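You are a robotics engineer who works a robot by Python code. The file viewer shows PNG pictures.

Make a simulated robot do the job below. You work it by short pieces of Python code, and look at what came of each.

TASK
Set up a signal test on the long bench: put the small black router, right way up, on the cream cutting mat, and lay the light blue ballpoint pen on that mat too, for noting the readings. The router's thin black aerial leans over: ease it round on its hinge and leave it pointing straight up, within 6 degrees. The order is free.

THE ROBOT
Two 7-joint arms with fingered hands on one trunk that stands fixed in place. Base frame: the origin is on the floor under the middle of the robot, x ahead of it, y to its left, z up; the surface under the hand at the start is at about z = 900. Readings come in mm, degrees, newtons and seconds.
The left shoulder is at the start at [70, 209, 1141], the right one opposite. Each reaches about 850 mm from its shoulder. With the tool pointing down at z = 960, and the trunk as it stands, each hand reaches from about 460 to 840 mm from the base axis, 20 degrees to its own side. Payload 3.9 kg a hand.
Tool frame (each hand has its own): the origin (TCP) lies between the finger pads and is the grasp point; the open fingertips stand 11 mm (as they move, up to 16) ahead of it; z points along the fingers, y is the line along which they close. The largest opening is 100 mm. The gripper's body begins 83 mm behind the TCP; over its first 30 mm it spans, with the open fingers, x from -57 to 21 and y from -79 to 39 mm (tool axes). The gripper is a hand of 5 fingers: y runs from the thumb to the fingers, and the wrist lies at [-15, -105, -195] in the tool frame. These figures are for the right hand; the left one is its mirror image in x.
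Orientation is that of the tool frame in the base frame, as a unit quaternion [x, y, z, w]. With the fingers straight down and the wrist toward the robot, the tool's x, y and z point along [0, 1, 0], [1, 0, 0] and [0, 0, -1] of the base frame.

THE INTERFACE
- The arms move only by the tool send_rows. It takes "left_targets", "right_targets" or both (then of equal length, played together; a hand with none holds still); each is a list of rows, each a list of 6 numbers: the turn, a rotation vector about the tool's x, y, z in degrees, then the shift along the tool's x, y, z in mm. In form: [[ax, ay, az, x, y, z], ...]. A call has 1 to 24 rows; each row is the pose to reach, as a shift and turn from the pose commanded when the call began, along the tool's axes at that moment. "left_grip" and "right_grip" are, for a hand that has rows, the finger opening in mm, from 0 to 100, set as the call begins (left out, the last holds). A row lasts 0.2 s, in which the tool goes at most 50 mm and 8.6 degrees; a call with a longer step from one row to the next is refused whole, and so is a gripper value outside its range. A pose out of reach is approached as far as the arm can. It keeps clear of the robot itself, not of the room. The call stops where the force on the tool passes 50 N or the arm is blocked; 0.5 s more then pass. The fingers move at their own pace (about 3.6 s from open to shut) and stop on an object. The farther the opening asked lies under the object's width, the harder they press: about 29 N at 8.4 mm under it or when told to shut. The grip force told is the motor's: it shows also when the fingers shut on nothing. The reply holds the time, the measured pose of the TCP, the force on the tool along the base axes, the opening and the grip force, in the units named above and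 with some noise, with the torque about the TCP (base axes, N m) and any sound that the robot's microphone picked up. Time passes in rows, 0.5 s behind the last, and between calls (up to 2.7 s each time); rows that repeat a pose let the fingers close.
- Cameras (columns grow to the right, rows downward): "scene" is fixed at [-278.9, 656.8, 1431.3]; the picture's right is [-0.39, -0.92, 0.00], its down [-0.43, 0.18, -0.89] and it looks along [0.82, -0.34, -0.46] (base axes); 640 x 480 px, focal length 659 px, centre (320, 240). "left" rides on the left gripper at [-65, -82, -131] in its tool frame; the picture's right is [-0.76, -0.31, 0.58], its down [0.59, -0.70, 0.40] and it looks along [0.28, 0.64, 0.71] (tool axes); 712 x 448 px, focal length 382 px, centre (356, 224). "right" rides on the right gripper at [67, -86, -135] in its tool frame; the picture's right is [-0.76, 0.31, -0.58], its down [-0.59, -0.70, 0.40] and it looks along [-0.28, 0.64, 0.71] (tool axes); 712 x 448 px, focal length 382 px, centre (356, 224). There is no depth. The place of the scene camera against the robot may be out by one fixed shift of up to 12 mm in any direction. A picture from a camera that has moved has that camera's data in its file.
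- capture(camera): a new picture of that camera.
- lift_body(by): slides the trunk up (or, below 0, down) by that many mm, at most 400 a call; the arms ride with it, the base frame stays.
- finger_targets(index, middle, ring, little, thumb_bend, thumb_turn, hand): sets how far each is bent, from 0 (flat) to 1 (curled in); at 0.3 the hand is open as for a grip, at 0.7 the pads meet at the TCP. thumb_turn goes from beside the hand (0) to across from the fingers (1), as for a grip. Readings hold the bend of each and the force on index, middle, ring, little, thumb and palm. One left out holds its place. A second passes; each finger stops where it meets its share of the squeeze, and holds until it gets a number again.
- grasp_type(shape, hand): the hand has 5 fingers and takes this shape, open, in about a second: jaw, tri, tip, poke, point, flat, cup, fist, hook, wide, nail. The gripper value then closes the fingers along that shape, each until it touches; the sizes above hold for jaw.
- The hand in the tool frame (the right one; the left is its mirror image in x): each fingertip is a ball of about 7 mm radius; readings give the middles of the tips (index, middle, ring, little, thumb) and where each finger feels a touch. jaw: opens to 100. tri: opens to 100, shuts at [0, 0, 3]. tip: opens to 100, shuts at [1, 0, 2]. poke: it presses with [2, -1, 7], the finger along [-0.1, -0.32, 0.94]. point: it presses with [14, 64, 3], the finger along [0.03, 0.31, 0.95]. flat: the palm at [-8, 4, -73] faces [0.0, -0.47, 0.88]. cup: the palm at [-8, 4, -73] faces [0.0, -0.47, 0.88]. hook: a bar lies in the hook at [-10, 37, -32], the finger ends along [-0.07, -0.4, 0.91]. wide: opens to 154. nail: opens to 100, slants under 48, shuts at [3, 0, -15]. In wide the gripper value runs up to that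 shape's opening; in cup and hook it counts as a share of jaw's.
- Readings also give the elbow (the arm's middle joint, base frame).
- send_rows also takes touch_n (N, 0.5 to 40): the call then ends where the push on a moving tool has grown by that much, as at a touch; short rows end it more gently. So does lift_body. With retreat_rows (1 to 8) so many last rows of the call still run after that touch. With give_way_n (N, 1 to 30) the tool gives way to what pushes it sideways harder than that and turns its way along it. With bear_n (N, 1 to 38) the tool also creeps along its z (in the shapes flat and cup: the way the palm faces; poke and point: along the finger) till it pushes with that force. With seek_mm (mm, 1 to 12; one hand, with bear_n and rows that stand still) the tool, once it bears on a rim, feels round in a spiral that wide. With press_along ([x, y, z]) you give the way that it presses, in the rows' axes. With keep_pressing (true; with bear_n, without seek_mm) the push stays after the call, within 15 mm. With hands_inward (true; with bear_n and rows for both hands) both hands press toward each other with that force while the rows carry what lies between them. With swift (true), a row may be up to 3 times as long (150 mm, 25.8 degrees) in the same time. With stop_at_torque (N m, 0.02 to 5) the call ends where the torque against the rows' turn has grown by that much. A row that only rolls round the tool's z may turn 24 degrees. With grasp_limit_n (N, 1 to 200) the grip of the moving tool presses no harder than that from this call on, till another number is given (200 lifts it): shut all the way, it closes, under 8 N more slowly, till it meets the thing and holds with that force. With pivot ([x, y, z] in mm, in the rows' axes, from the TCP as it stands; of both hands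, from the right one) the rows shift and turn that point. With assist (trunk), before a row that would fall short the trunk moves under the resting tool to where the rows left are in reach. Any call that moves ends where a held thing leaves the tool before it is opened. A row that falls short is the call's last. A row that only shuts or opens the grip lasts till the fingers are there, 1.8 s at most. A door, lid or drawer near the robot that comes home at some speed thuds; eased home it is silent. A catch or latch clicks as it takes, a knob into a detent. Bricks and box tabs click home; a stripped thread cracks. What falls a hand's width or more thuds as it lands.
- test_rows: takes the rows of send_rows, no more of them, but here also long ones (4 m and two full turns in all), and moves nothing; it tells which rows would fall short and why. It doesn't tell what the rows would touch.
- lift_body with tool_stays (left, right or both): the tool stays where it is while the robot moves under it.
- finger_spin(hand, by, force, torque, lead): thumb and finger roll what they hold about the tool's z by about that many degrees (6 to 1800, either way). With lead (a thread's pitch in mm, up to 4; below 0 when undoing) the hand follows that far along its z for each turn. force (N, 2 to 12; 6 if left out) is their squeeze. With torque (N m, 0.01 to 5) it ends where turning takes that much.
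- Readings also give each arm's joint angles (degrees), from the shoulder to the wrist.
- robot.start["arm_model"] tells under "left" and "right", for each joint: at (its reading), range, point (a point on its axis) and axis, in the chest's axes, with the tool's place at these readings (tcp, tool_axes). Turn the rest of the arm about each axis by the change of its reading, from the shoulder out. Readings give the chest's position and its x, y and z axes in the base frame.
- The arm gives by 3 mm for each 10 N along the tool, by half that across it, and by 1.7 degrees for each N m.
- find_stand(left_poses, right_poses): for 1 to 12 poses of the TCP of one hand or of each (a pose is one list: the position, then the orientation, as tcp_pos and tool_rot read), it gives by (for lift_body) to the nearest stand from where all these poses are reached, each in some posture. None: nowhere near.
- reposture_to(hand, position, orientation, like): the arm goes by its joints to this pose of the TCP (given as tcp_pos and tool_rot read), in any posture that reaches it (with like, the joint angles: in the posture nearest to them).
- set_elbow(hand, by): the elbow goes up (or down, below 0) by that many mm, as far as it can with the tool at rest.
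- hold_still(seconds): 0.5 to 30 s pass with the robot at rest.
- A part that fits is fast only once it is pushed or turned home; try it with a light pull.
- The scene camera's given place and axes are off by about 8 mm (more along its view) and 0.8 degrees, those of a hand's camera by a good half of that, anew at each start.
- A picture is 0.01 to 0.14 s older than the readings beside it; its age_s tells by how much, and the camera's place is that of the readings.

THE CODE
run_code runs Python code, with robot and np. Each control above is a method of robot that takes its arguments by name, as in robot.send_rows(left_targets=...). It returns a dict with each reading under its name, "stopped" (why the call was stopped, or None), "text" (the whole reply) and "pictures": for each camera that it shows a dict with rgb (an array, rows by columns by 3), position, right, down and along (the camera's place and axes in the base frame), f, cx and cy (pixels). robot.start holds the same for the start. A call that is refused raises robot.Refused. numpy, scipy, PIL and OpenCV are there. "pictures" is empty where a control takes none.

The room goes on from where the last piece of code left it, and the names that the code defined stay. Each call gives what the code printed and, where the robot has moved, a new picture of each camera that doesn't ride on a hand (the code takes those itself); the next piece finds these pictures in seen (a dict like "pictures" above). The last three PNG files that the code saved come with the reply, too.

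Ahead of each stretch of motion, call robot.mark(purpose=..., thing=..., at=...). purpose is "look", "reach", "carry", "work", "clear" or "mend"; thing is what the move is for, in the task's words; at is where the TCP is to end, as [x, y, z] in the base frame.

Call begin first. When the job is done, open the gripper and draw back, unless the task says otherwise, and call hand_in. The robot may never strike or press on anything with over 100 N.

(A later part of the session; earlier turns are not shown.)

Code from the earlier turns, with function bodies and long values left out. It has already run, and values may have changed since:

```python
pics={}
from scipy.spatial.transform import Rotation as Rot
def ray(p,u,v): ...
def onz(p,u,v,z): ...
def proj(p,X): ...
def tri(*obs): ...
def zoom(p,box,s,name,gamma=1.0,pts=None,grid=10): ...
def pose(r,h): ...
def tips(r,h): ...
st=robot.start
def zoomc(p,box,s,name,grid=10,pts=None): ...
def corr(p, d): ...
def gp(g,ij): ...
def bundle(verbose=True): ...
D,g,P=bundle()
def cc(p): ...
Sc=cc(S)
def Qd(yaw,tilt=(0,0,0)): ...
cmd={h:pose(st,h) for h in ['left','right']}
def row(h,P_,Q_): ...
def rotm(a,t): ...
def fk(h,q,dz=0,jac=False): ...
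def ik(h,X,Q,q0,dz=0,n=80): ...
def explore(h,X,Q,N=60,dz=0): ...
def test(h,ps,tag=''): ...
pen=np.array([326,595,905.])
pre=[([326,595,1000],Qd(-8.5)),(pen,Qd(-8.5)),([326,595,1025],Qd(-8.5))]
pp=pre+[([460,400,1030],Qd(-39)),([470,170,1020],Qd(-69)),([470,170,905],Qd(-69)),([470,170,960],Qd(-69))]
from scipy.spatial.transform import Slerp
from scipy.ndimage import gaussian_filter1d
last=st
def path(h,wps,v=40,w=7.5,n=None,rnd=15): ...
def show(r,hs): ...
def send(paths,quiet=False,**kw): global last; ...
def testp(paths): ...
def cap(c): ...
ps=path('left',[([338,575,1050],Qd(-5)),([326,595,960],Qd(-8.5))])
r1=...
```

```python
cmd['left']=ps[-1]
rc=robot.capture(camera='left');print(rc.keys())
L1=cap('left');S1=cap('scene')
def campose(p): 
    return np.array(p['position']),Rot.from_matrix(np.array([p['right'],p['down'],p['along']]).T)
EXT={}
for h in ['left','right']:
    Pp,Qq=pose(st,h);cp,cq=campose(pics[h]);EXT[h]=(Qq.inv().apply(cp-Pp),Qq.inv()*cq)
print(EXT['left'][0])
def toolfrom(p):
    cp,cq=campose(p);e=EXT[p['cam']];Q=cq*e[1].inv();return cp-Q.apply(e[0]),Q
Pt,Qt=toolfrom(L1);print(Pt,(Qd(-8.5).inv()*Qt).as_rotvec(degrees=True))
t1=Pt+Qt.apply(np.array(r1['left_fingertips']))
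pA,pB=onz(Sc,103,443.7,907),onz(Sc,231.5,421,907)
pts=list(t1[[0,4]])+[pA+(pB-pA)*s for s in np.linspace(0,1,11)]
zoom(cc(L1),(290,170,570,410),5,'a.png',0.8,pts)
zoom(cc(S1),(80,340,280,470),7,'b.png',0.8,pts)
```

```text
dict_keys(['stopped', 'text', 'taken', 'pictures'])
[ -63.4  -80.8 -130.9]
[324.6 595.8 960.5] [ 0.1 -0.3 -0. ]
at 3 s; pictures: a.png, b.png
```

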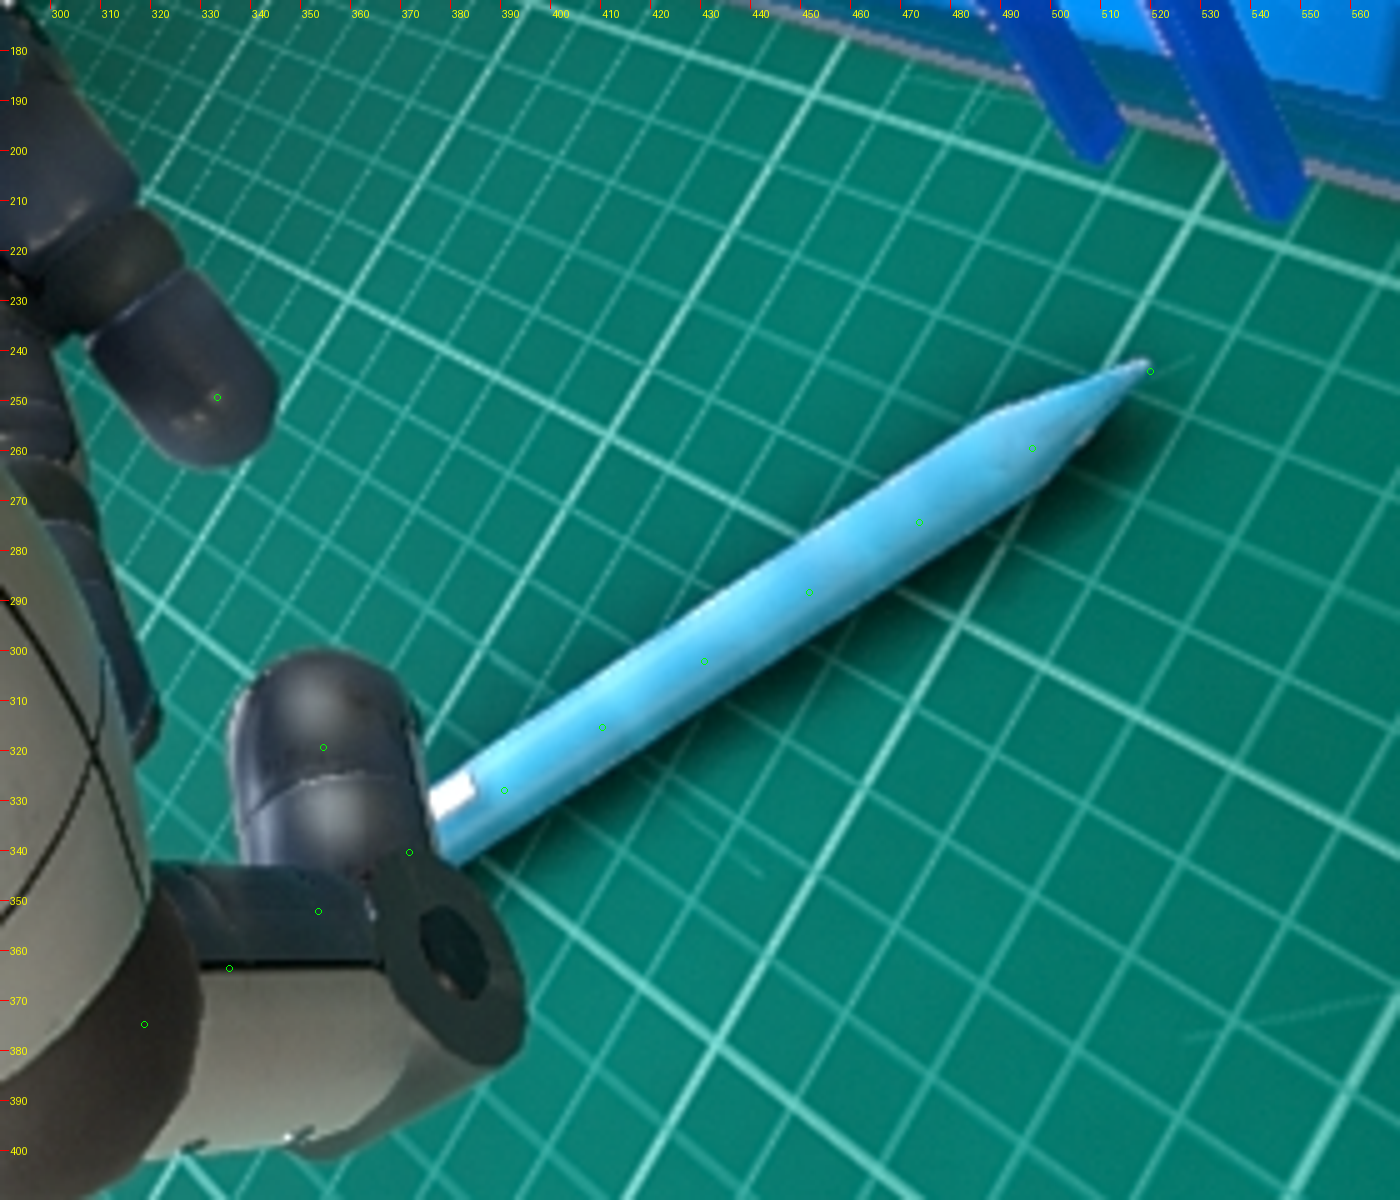

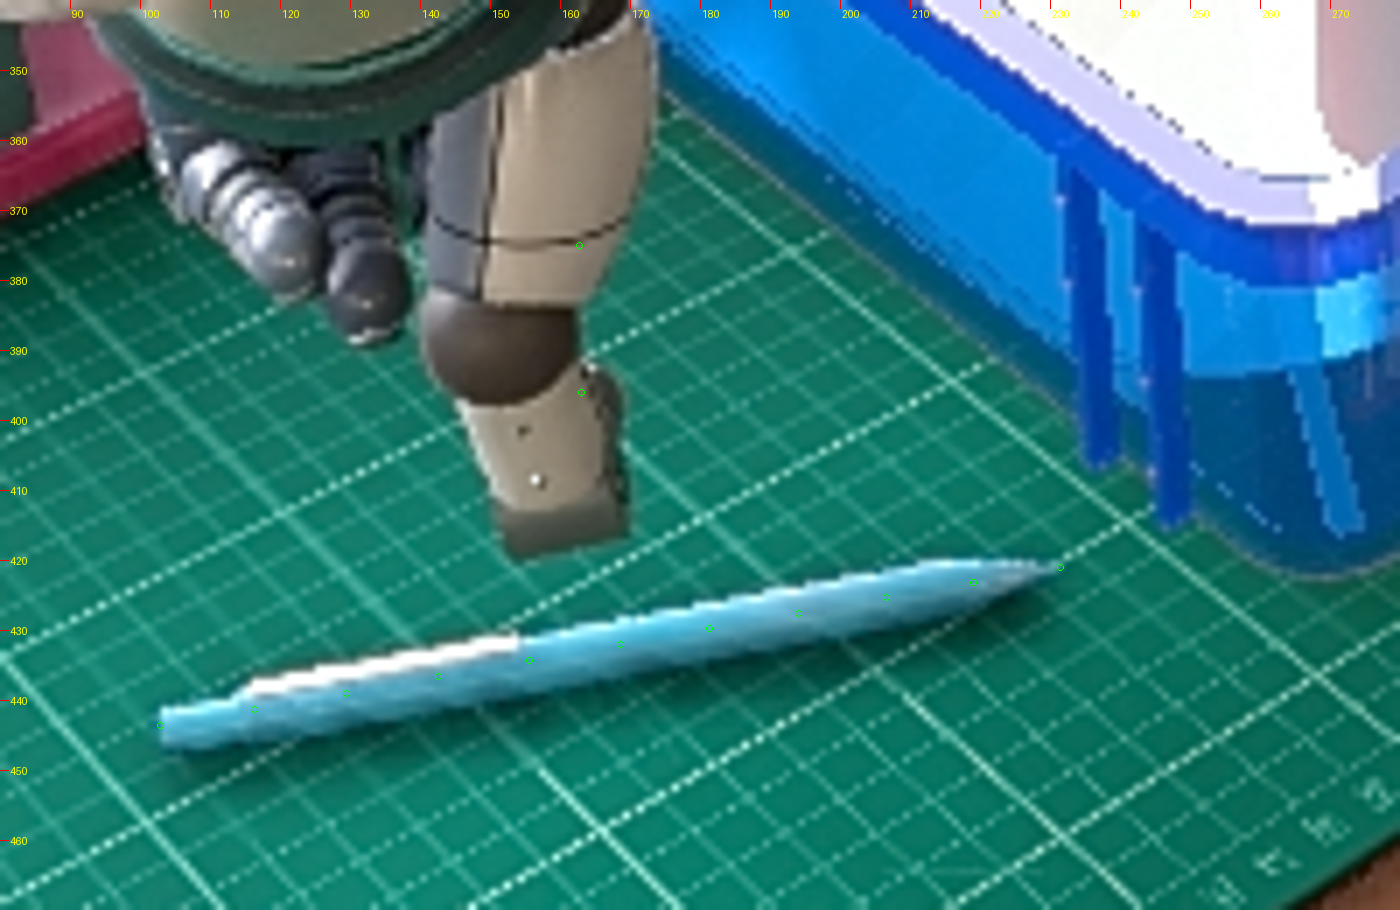

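```python
q=Qd(-8.5)
r=send({'left':path('left',[([328,598,905],q)],v=25)},quiet=True)
r=send({'left':[(np.array([328,598,z],float),q) for z in np.arange(903,888,-2)]},touch_n=3)
L2=cap('left');zoom(cc(L2),(250,150,570,410),4,'a.png',0.8,tips(r,'left')[[0,4]])
```

```text
resync left [-0.8  1.5 10.7]
t 5.8 stopped stopped in row 4 (left hand): the force on the tool changed by as much as was asked; the commanded pose now lies on the row's line, as far along as the tool got chest [-0.2, -1.3, 1142.1]
left {'tcp_pos': [327.2, 599.5, 899.7], 'tool_rot': [0.757, 0.653, -0.003, 0.002], 'wrist_force': [-0.4, 0.1, 1.8], 'torque': [-0.01, -0.03, 0.01], 'finger_gap': 23.7, 'grip_force': 0.0, 'shape': 'nail', 'bend': [0.72, 0.91, 0.93, 0.96, 0.48, 1.0], 'finger forces': [1.3, 0.1, 0.1, 0.1, 0.1, 0.1], 'fingertips': [[-3.0, 19.1, -13.4], [8.8, -12.0, -31.6], [24.0, -16.1, -40.6], [33.0, -15.2, -49.4], [-2.5, -19.9, -14.7]], 'touch': [[-5.9, 19.5, -6.1], None, None, None, None], 'joint angles': [144.9, 31.6, -65.0, 98.9, 92.9, -69.0, -108.6], 'elbow': [214.2, 381.2, 1326.5]}
>> left joints allow a turn about the tool's z of: [200.0, -310.0]
>> stopped in row 4 (left hand): the force on the tool changed by as much as was asked; the commanded pose now lies on the row's line, as far along as the tool got
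at 6 s; pictures: scene, a.png
```

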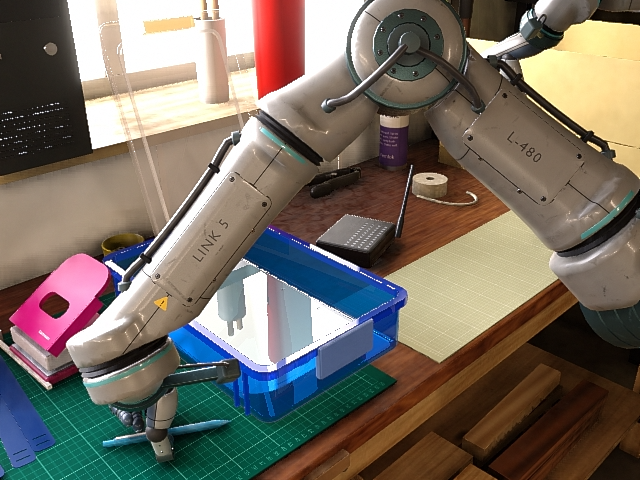

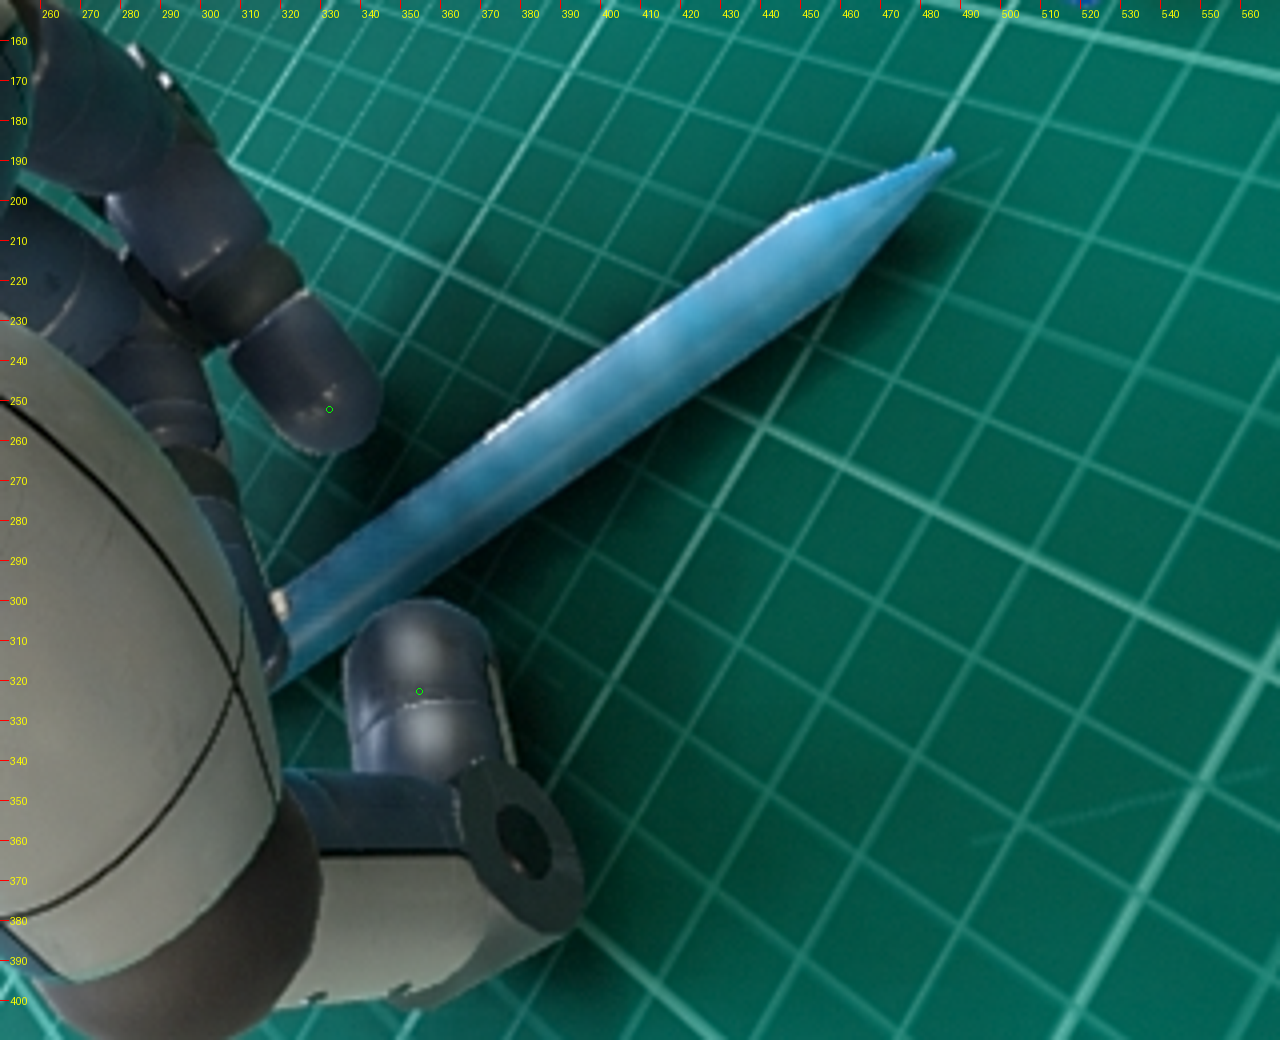

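```python
r=send({'left':[cmd['left']]*5},left_grip=0,grasp_limit_n=5,bear_n=3)
L3=cap('left');zoom(cc(L3),(250,150,570,410),4,'a.png',0.8,tips(r,'left')[[0,4]])
if r['left_grip_force']>2.5 and 3<r['left_finger_gap']<13:
    robot.mark(purpose='carry',thing='light blue ballpoint pen',at=[462,156,900])
    p0=cmd['left'][0]
    r=send({'left':[(p0+[0,0,dz],q) for dz in (8,16,24,34)]})
    L4=cap('left');zoom(cc(L4),(250,150,570,410),4,'b.png',0.8,tips(r,'left')[[0,4]])
```

```text
resync left [ 0.6 -0.4 -1.9]
t 8.7 stopped None chest [-0.3, -1.3, 1142.1]
left {'tcp_pos': [327.8, 599.1, 897.8], 'tool_rot': [0.757, 0.653, -0.003, 0.002], 'wrist_force': [-0.4, 1.3, 3.4], 'mean force': [-0.2, 0.37, 3.12], 'torque': [-0.03, 0.01, 0.04], 'finger_gap': 3.7, 'grip_force': 5.0, 'shape': 'nail', 'bend': [0.77, 1.0, 1.0, 1.0, 0.47, 1.0], 'finger forces': [8.2, 0.1, 0.1, 0.1, 8.0, 0.1], 'fingertips': [[-5.0, 8.1, -15.9], [7.0, -14.8, -45.9], [23.1, -18.9, -53.8], [31.7, -16.8, -60.3], [-3.1, -11.8, -14.9]], 'touch': [[-5.3, 4.1, -14.9], None, None, None, [-1.7, -6.0, -13.0]], 'joint angles': [144.8, 31.8, -64.8, 98.9, 92.9, -68.7, -108.9], 'elbow': [213.8, 383.1, 1324.8]}
>> left joints allow a turn about the tool's z of: [200.0, -310.0]
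t 10.0 stopped None chest [0.0, -0.9, 1142.1]
left {'tcp_pos': [327.5, 598.8, 931.3], 'tool_rot': [0.757, 0.653, 0.001, -0.001], 'wrist_force': [-0.7, -0.2, 0.3], 'torque': [-0.01, -0.01, 0.03], 'finger_gap': 3.1, 'grip_force': 5.0, 'shape': 'nail', 'bend': [0.77, 1.0, 1.0, 1.0, 0.47, 1.0], 'finger forces': [6.0, 0.1, 0.0, 0.1, 6.1, 0.0], 'fingertips': [[-5.1, 8.6, -16.3], [7.0, -14.8, -45.9], [23.1, -18.9, -53.8], [31.7, -17.1, -61.2], [-3.1, -11.8, -14.9]], 'touch': [[-3.2, 3.7, -15.6], None, None, None, [-3.1, -5.0, -15.9]], 'joint angles': [148.1, 28.1, -67.5, 100.1, 90.9, -70.5, -105.4], 'elbow': [206.4, 369.1, 1338.2]}
>> left joints allow a turn about the tool's z of: [190.0, -80.0]
at 10 s; pictures: scene, a.png, b.png
```

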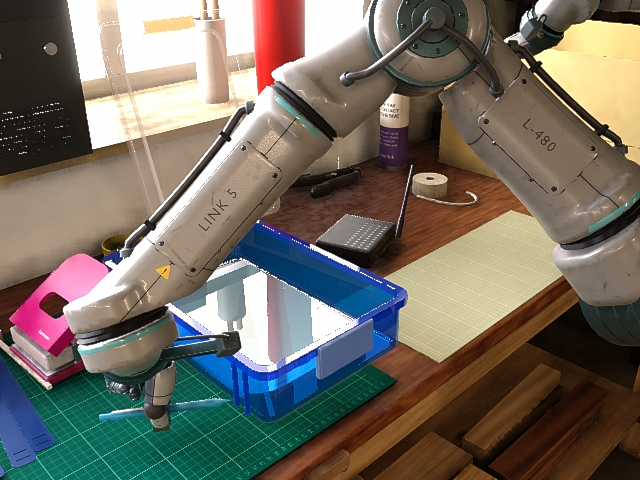

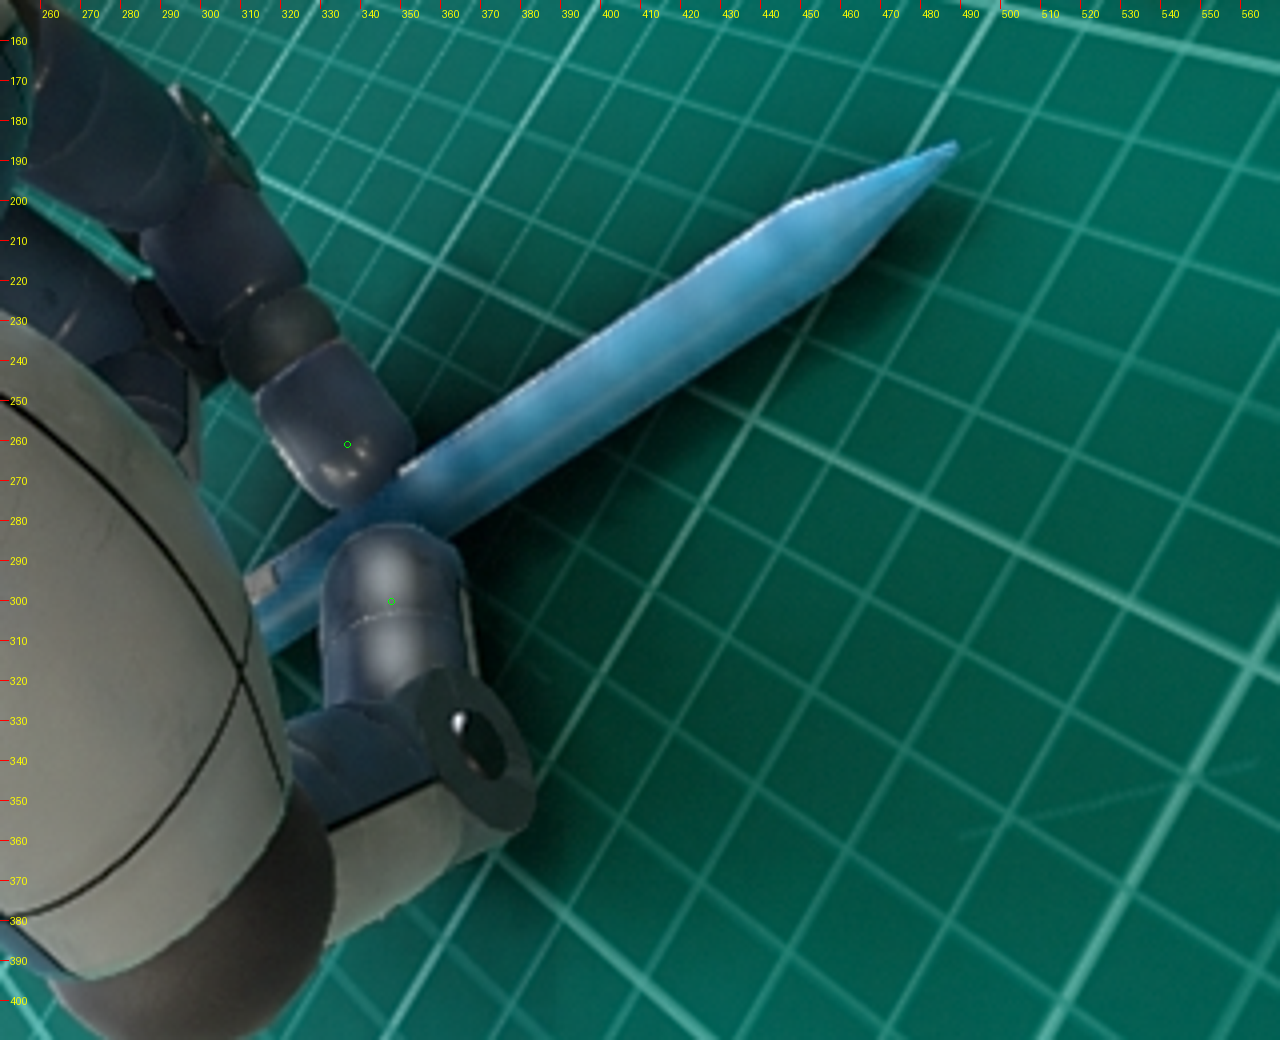

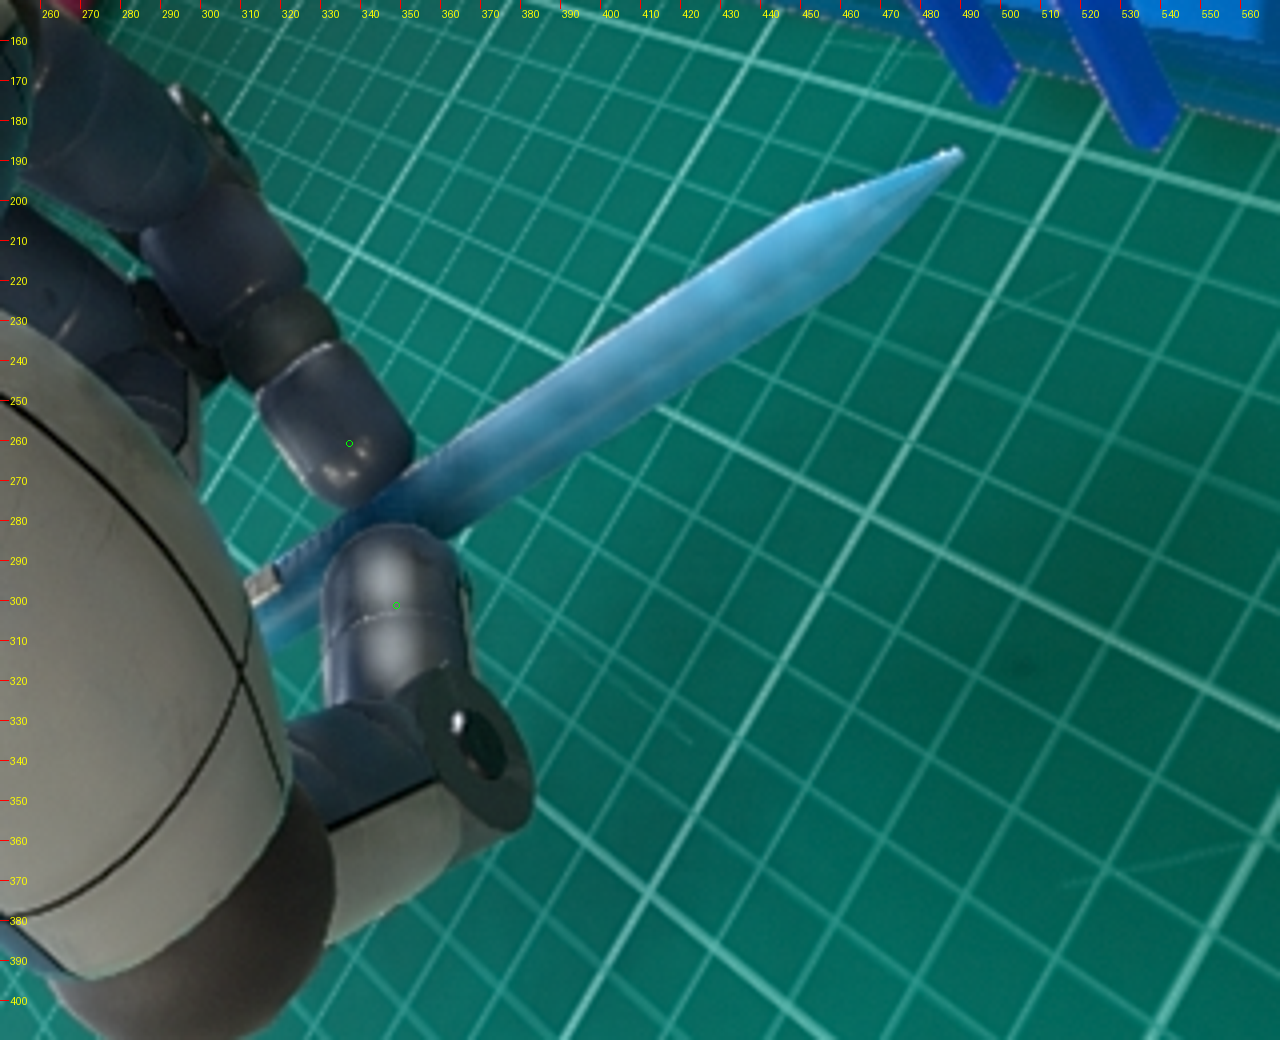

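```python
q2=Qd(-68.6)
ps=path('left',[([333,596,1018],Qd(-10)),([430,400,1022],Qd(-42)),([460,205,1015],Qd(-66)),([462,160,965],q2),([462,156,915],q2)],v=38,rnd=14)
for p,q_ in ps: print(p)
if testp({'left':ps}):
    r=send({'left':ps})
    L5=cap('left');R5=cap('right');S5=cap('scene');r5=r
    zoom(cc(L5),(0,0,712,448),2,'a.png',0.8,[P[k] for k in P],50)
    zoom(cc(R5),(0,0,712,448),2,'b.png',0.8,[P[k] for k in P]+list(tips(r,'left')[[0,4]]),50)
```

```text
[329.  598.4 952.3]
[331.3 596.9 989.4]
[ 337.8  586.1 1015.9]
[ 353.5  554.6 1018.8]
[ 370.   521.1 1019.5]
[ 386.6  487.7 1020.2]
[ 403.2  454.2 1020.9]
[ 419.7  420.7 1021.6]
[ 431.8  385.9 1021.4]
[ 437.8  349.1 1020.2]
[ 443.5  312.2 1018.8]
[ 449.2  275.3 1017.5]
[ 454.9  238.4 1016.2]
[ 459.6  203.9 1009.5]
[461.2 177.8 984.6]
[461.9 160.2 953.6]
[462.  156.9 926.2]
[462. 156. 915.]
every row is in reach
left fingertips at the last pose, as now bent (base frame): [[460.0, 146.0, 928.0], [463.0, 173.0, 958.0], [475.0, 182.0, 965.0], [485.0, 184.0, 973.0], [454.0, 166.0, 927.0]]
resync left [-2.3 -0.7 -3.5]
t 13.9 stopped None chest [0.0, -1.1, 1142.4]
left {'tcp_pos': [459.7, 155.3, 911.5], 'tool_rot': [0.982, 0.187, -0.001, -0.003], 'wrist_force': [0.0, 0.0, 0.0], 'torque': [-0.01, -0.06, 0.03], 'finger_gap': 2.4, 'grip_force': 4.5, 'shape': 'nail', 'bend': [0.77, 1.0, 1.0, 1.0, 0.47, 1.0], 'finger forces': [6.0, 0.1, 0.1, 0.1, 6.0, 0.1], 'fingertips': [[-4.8, 7.7, -15.9], [7.0, -14.8, -45.9], [23.1, -18.9, -53.8], [31.7, -17.1, -61.2], [-2.9, -11.3, -14.8]], 'touch': [[-4.4, 3.4, -14.6], None, None, None, [-2.4, -4.9, -15.1]], 'joint angles': [148.7, -8.0, -12.2, 118.8, 90.2, -58.9, -118.3], 'elbow': [245.4, 174.2, 1370.9]}
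>> left joints allow a turn about the tool's z of: [120.0, -50.0]
at 14 s; pictures: scene, a.png, b.png
```

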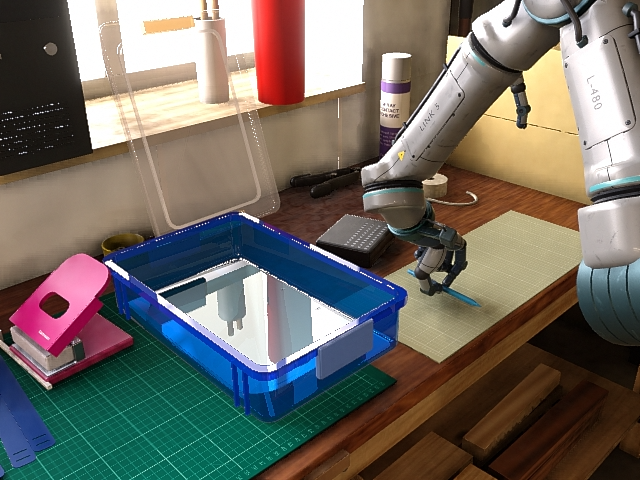

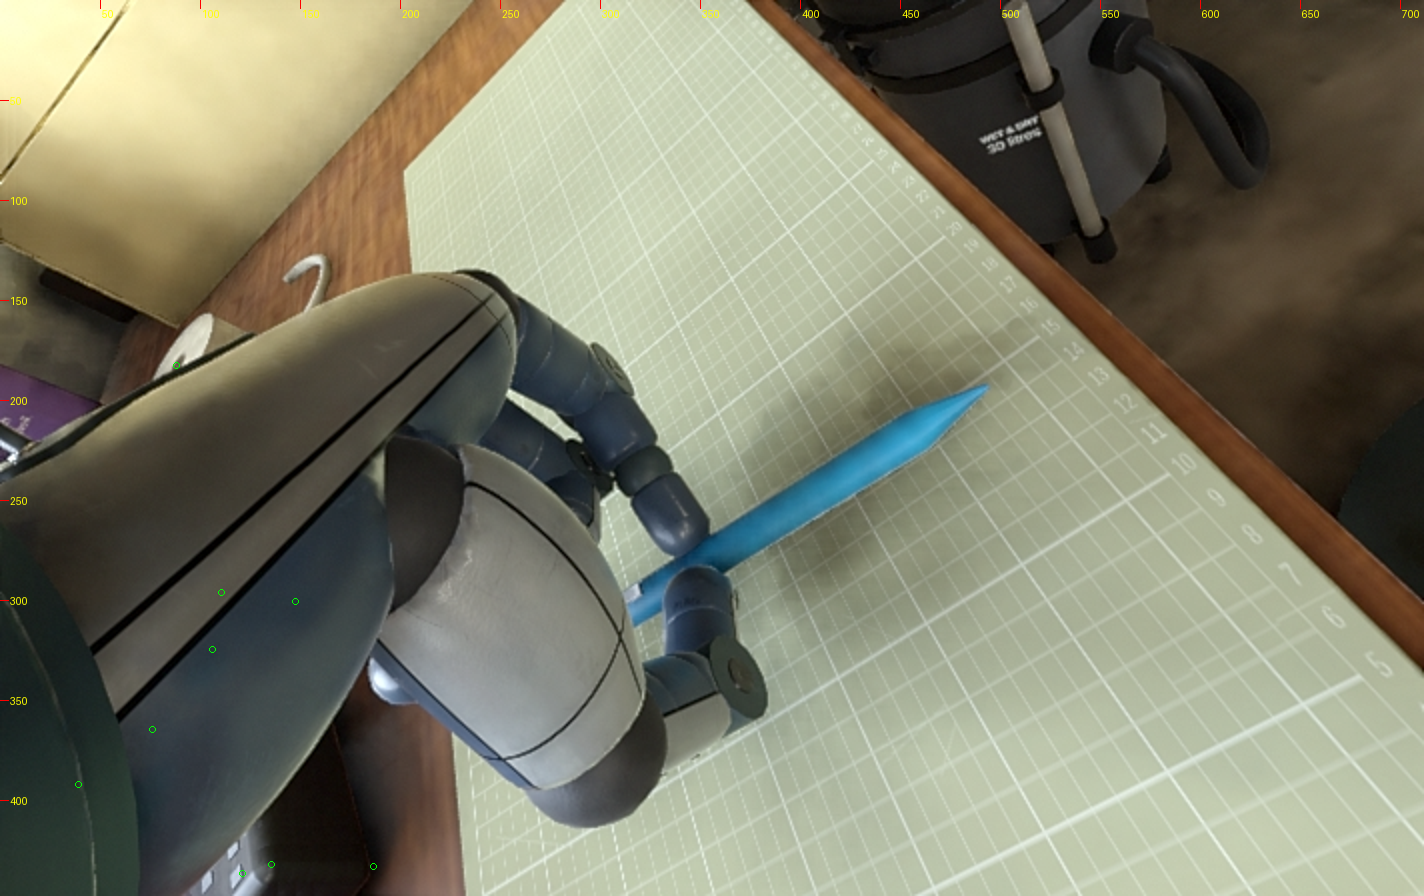

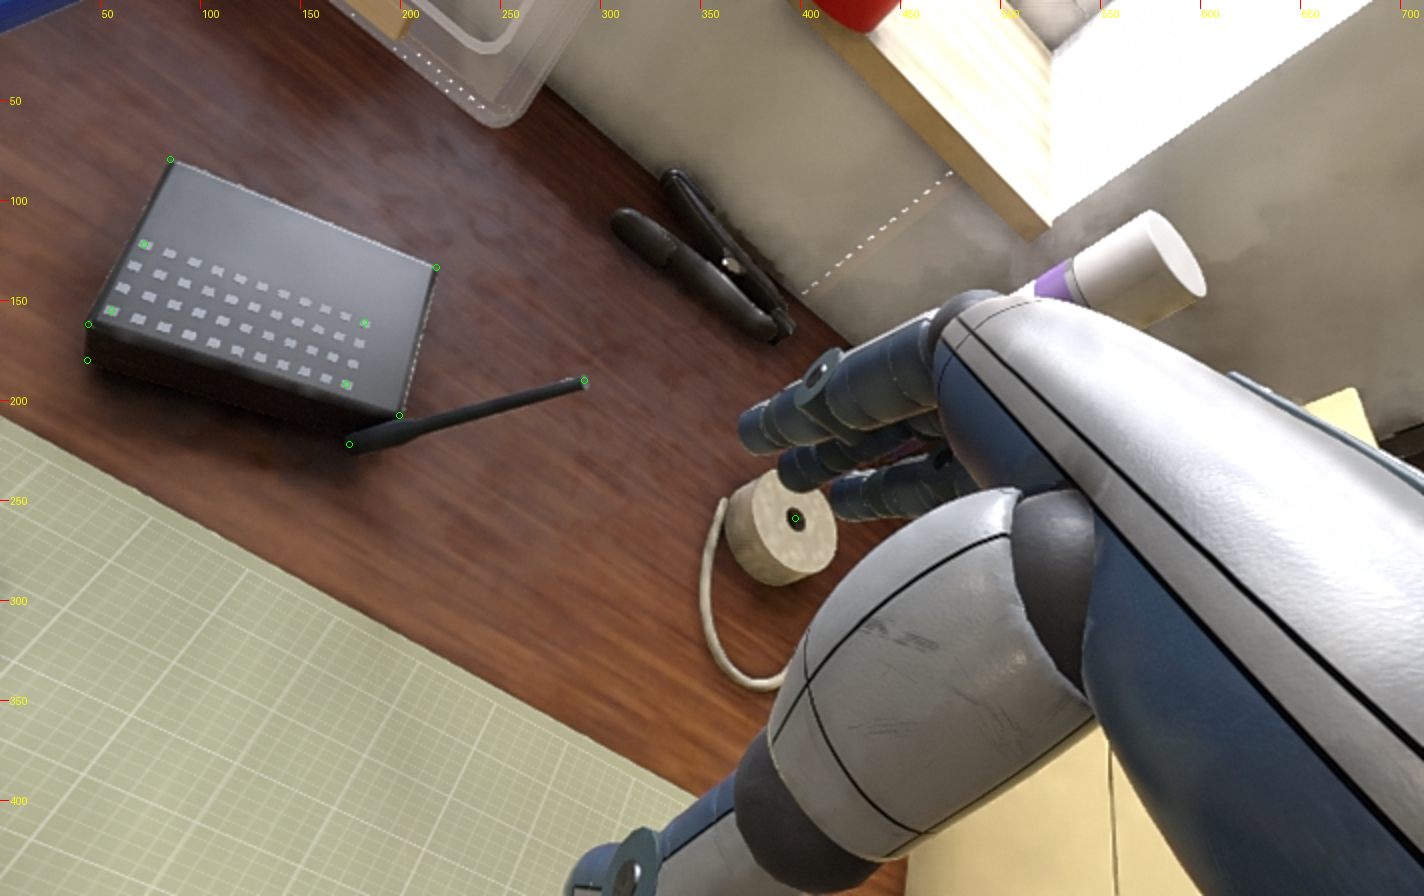

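```python
cmd['left']=ps[-1]
r=send({'left':[(np.array([462,156,z],float),q2) for z in [910,905,902,900,898,896,894,892,890]]},touch_n=2)
if r['stopped'] and r['left_tcp_pos'][2]<902:
    robot.mark(purpose='clear',thing='light blue ballpoint pen',at=[480,170,960])
    r=send({'left':[cmd['left']]},left_grip=24)
L6=cap('left');zoom(cc(L6),(0,0,712,448),2,'a.png',0.8,None,50)
```

```text
resync left [-0.2  0.3  6.7]
t 15.8 stopped stopped in row 7 (left hand): the force on the tool changed by as much as was asked; the commanded pose now lies on the row's line, as far along as the tool got chest [-0.1, -0.9, 1142.3]
left {'tcp_pos': [461.8, 156.3, 896.7], 'tool_rot': [0.983, 0.184, 0.0, -0.003], 'wrist_force': [1.7, -0.8, -0.7], 'torque': [0.0, 0.0, -0.03], 'finger_gap': 3.8, 'grip_force': 4.8, 'shape': 'nail', 'bend': [0.77, 1.0, 1.0, 1.0, 0.47, 1.0], 'finger forces': [6.6, 0.0, 0.0, 0.1, 6.7, 0.0], 'fingertips': [[-3.9, 8.3, -15.6], [7.0, -14.8, -45.9], [23.1, -18.9, -53.8], [31.7, -17.1, -61.2], [-3.5, -11.0, -14.5]], 'touch': [[-4.2, 3.9, -16.0], None, None, None, [-3.2, -4.9, -15.2]], 'joint angles': [146.1, -6.9, -11.7, 118.2, 91.0, -57.4, -121.4], 'elbow': [252.8, 178.7, 1363.2]}
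>> left joints allow a turn about the tool's z of: [120.0, -50.0]
>> stopped in row 7 (left hand): the force on the tool changed by as much as was asked; the commanded pose now lies on the row's line, as far along as the tool got
t 17.1 stopped None chest [-1.2, -0.6, 1142.1]
left {'tcp_pos': [460.7, 157.9, 898.0], 'tool_rot': [0.983, 0.183, 0.001, -0.002], 'wrist_force': [-1.2, 1.1, 4.7], 'mean force': [-0.6, 0.33, 1.84], 'torque': [-0.11, -0.01, 0.01], 'finger_gap': 28.7, 'grip_force': 0.0, 'shape': 'nail', 'bend': [0.7, 0.93, 0.95, 0.98, 0.48, 1.0], 'finger forces': [3.9, 0.0, 0.0, 0.1, 0.0, 0.0], 'fingertips': [[-2.1, 21.6, -14.8], [9.0, -14.8, -34.8], [24.3, -17.1, -44.3], [33.0, -15.2, -53.2], [-2.9, -20.6, -15.0]], 'touch': [[-6.2, 21.7, -6.5], None, None, None, None], 'joint angles': [146.2, -6.8, -11.8, 118.2, 90.9, -57.6, -121.3], 'elbow': [255.0, 185.2, 1366.9]}
>> left joints allow a turn about the tool's z of: [120.0, -50.0]
at 17 s; pictures: scene, a.png
```

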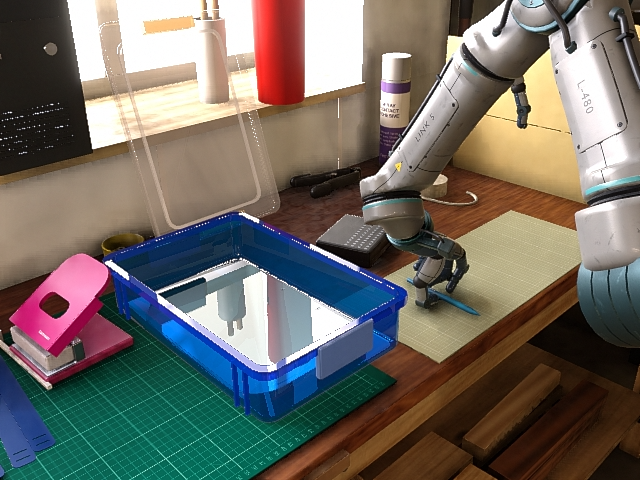

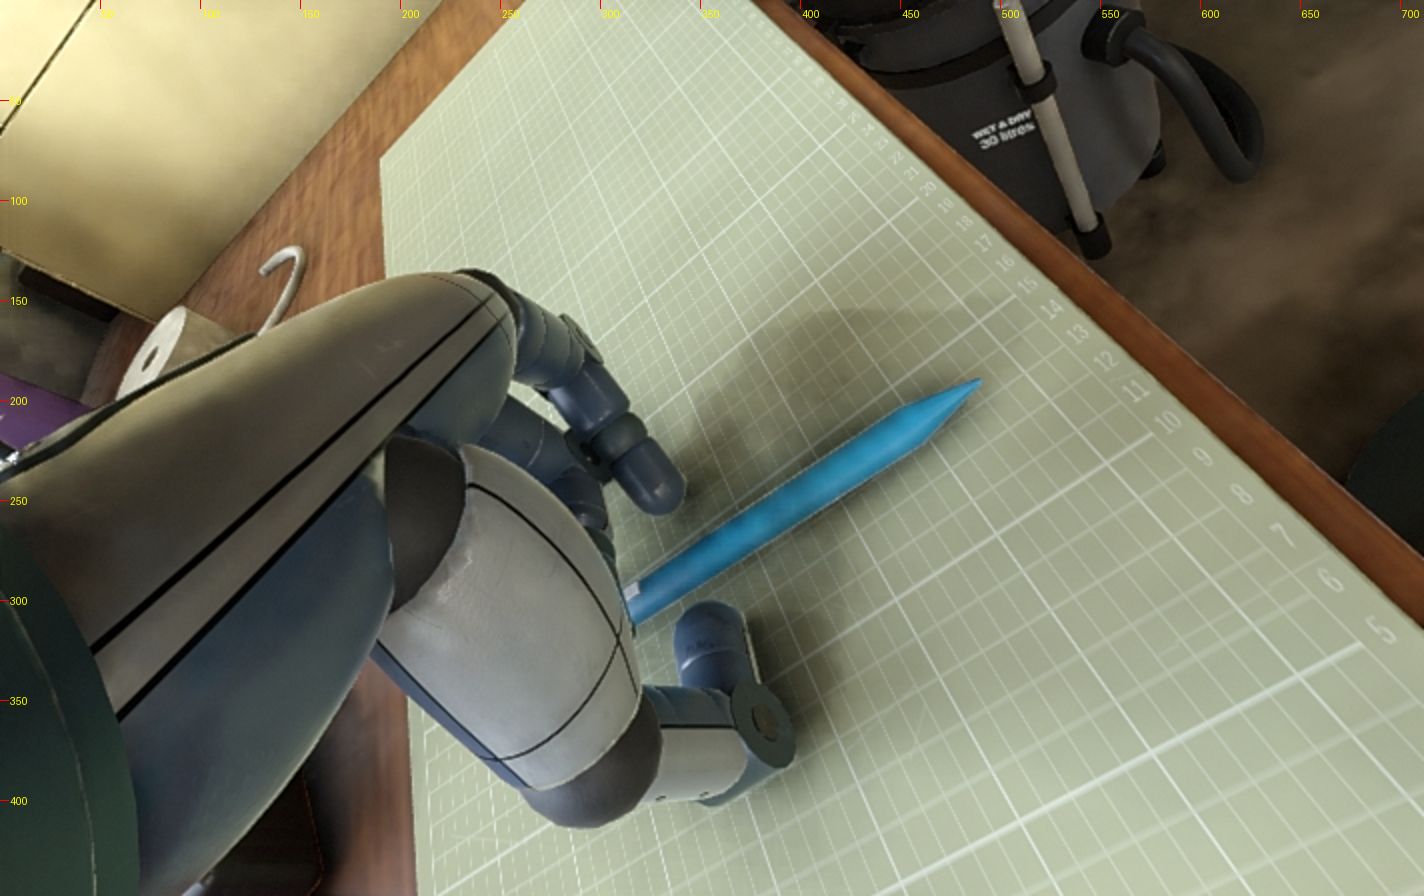

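```python
RC=np.array([662.5,198.2,0]);yawR=41
ef=np.array([np.cos(np.radians(yawR)),np.sin(np.radians(yawR)),0]);er=np.array([ef[1],-ef[0],0]);ez=np.array([0,0,1.])
def W(f,r_,z): return RC+f*ef+r_*er+z*ez
def loc(X): d=np.array(X)-RC; return np.array([d@ef,d@er,d[2]])
print({k:loc(v) for k,v in P.items()})
ball=np.array([14,62,-4.])
for tilt in [-25,-32,-40]:
    qp=Qd(41,(tilt,0,0))
    wp=[(W(-50,150,1020)-qp.apply(ball),qp),(W(-50,115,1000)-qp.apply(ball),qp),(W(-50,55,1020)-qp.apply(ball),qp)]
    test('right',wp,str(tilt))
    qq=st['right_joint angles']
    for X,Q in wp:
        qq,e,pts=ik('right',X,Q,qq);print(X,np.round(qq),round(e,1),pts[3],pts[5])
qL=Qd(-49)
psL=path('left',[([464,158,935],q2),([540,175,968],Qd(-61)),(W(0,0,965),qL)],v=38)
for p,q_ in psL: print(p)
testp({'left':psL})
```

```text
{'A': array([ 47.5, -61.6, 932.4]), 'B': array([ 47.4,  61.3, 932.5]), 'C': array([-46.4,  60.8, 932.5]), 'D': array([-48.5, -60.5, 932.6]), 'd1': array([-40. , -55.7, 934.8]), 'd2': array([ -3.9, -55.7, 934.7]), 'd3': array([-40. ,  34.9, 934.7]), 'd4': array([ -4.1,  34.8, 934.8]), 'Dbot': array([-48.6, -61.1, 903. ]), 'tip': array([ -57.7,  112.8, 1026.5]), 'base': array([-60. ,  45.1, 915. ]), 'hole': array([-30. , 317.7, 925.6])}
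-25 every row is in reach
[691.2   5.9 990.2] [ 108.   32.   62.   84.   83.   15. -160.] 0.1 [ 320.7 -337.7 1207.7] [ 566.7 -122.  1122.4]
[668.3  32.3 970.2] [ 105.   31.   64.   89.   56.   17. -137.] 0.1 [ 324.6 -335.2 1196.7] [ 544.   -95.7 1102.5]
[628.9  77.6 990.2] [ 104.   30.   70.   96.   43.   29. -129.] 0.0 [ 327.7 -329.2 1195.6] [ 504.5  -50.4 1122.4]
-32 every row is in reach
[694.3   8.5 983.8] [ 101.   35.   67.   86.   48.   10. -130.] 0.1 [ 319.1 -351.6 1179.5] [ 558.9 -129.2 1093.5]
[671.3  34.9 963.8] [  91.   36.   78.   91.   34.   19. -129.] 0.2 [ 320.1 -354.8 1139.4] [ 535.7 -102.8 1073.5]
[632.   80.2 983.8] [  89.   34.   84.   98.   25.   31. -127.] 0.2 [ 324.9 -346.2 1133.7] [ 496.3  -57.5 1093.3]
-40 every row is in reach
[698.5  12.2 977.1] [  85.   39.   84.   87.   18.   10. -115.] 0.0 [ 312.6 -365.1 1117. ] [ 552.9 -134.3 1058.8]
[675.5  38.6 957.1] [  77.   38.   90.   91.   10.   16. -116.] 0.0 [ 310.6 -360.7 1087.2] [ 529.9 -107.9 1038.8]
[636.1  83.8 977.1] [  77.   35.   92.   99.    6.   28. -118.] 0.1 [ 316.  -351.1 1085.6] [ 490.5  -62.6 1058.8]
[463.7 157.4 916.8]
[482.3 162.1 942.3]
[515.5 169.5 957.3]
[550.3 176.9 966.8]
[586.9 183.9 966.8]
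[623.8 190.9 965.9]
[651.4 196.1 965.3]
[662.5 198.2 965. ]
every row is in reach
left fingertips at the last pose, as now bent (base frame): [[674.0, 181.0, 979.0], [659.0, 215.0, 999.0], [668.0, 228.0, 1007.0], [676.0, 233.0, 1017.0], [645.0, 213.0, 979.0]]
at 17 s; pictures: scene
```

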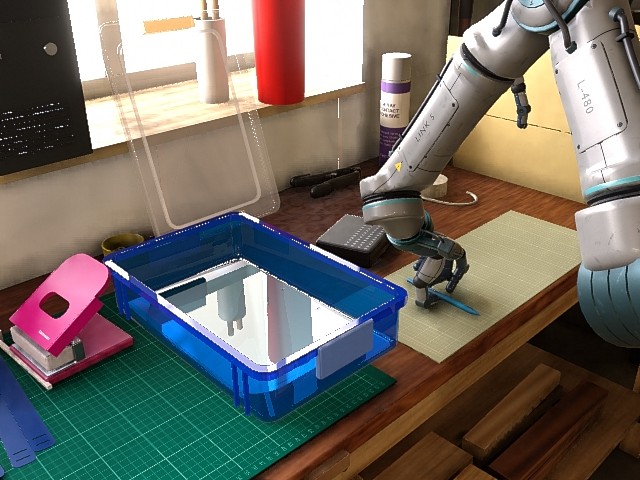

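```python
robot.mark(purpose='reach',thing='small black router',at=[662.5,198.2,914])
r=send({'left':psL},quiet=True);cmd['left']=psL[-1]
r=robot.grasp_type(shape='wide',hand='left');show(r,['left']);r7=r
L7=cap('left');R7=cap('right');S7=cap('scene')
t7=tips(r,'left');print([loc(x) for x in t7])
zoom(cc(L7),(0,0,712,448),2,'a.png',0.7,[P[k] for k in P]+list(t7),50)
zoom(cc(R7),(0,0,356,260),4,'b.png',0.7,[P[k] for k in P]+list(t7),20)
```

```text
t 20.2 stopped None chest [-0.7, -0.8, 1142.5]
left {'tcp_pos': [661.7, 198.2, 964.6], 'tool_rot': [0.937, 0.349, 0.002, 0.0], 'wrist_force': [0.1, 0.5, -0.1], 'torque': [0.05, 0.02, 0.01], 'finger_gap': 141.3, 'grip_force': 0.0, 'shape': 'wide', 'bend': [0.14, 0.19, 0.15, 0.13, 0.0, 1.0], 'finger forces': [0.0, 0.1, 0.0, 0.0, 0.0, 0.1], 'fingertips': [[-5.1, 78.7, -18.2], [11.2, 76.0, -11.7], [27.6, 77.4, -15.3], [47.1, 65.8, -30.5], [0.9, -83.8, -10.5]], 'joint angles': [129.0, -4.2, -18.7, 72.5, 80.8, -62.8, -76.2], 'elbow': [311.0, 197.2, 1304.5]}
[array([ -6. ,  78.1, 982.9]), array([ 10.4,  75.5, 976.4]), array([ 26.7,  76.9, 980.1]), array([ 46.2,  65.3, 995.4]), array([  0.5, -84.3, 975. ])]
at 20 s; pictures: scene, a.png, b.png
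```

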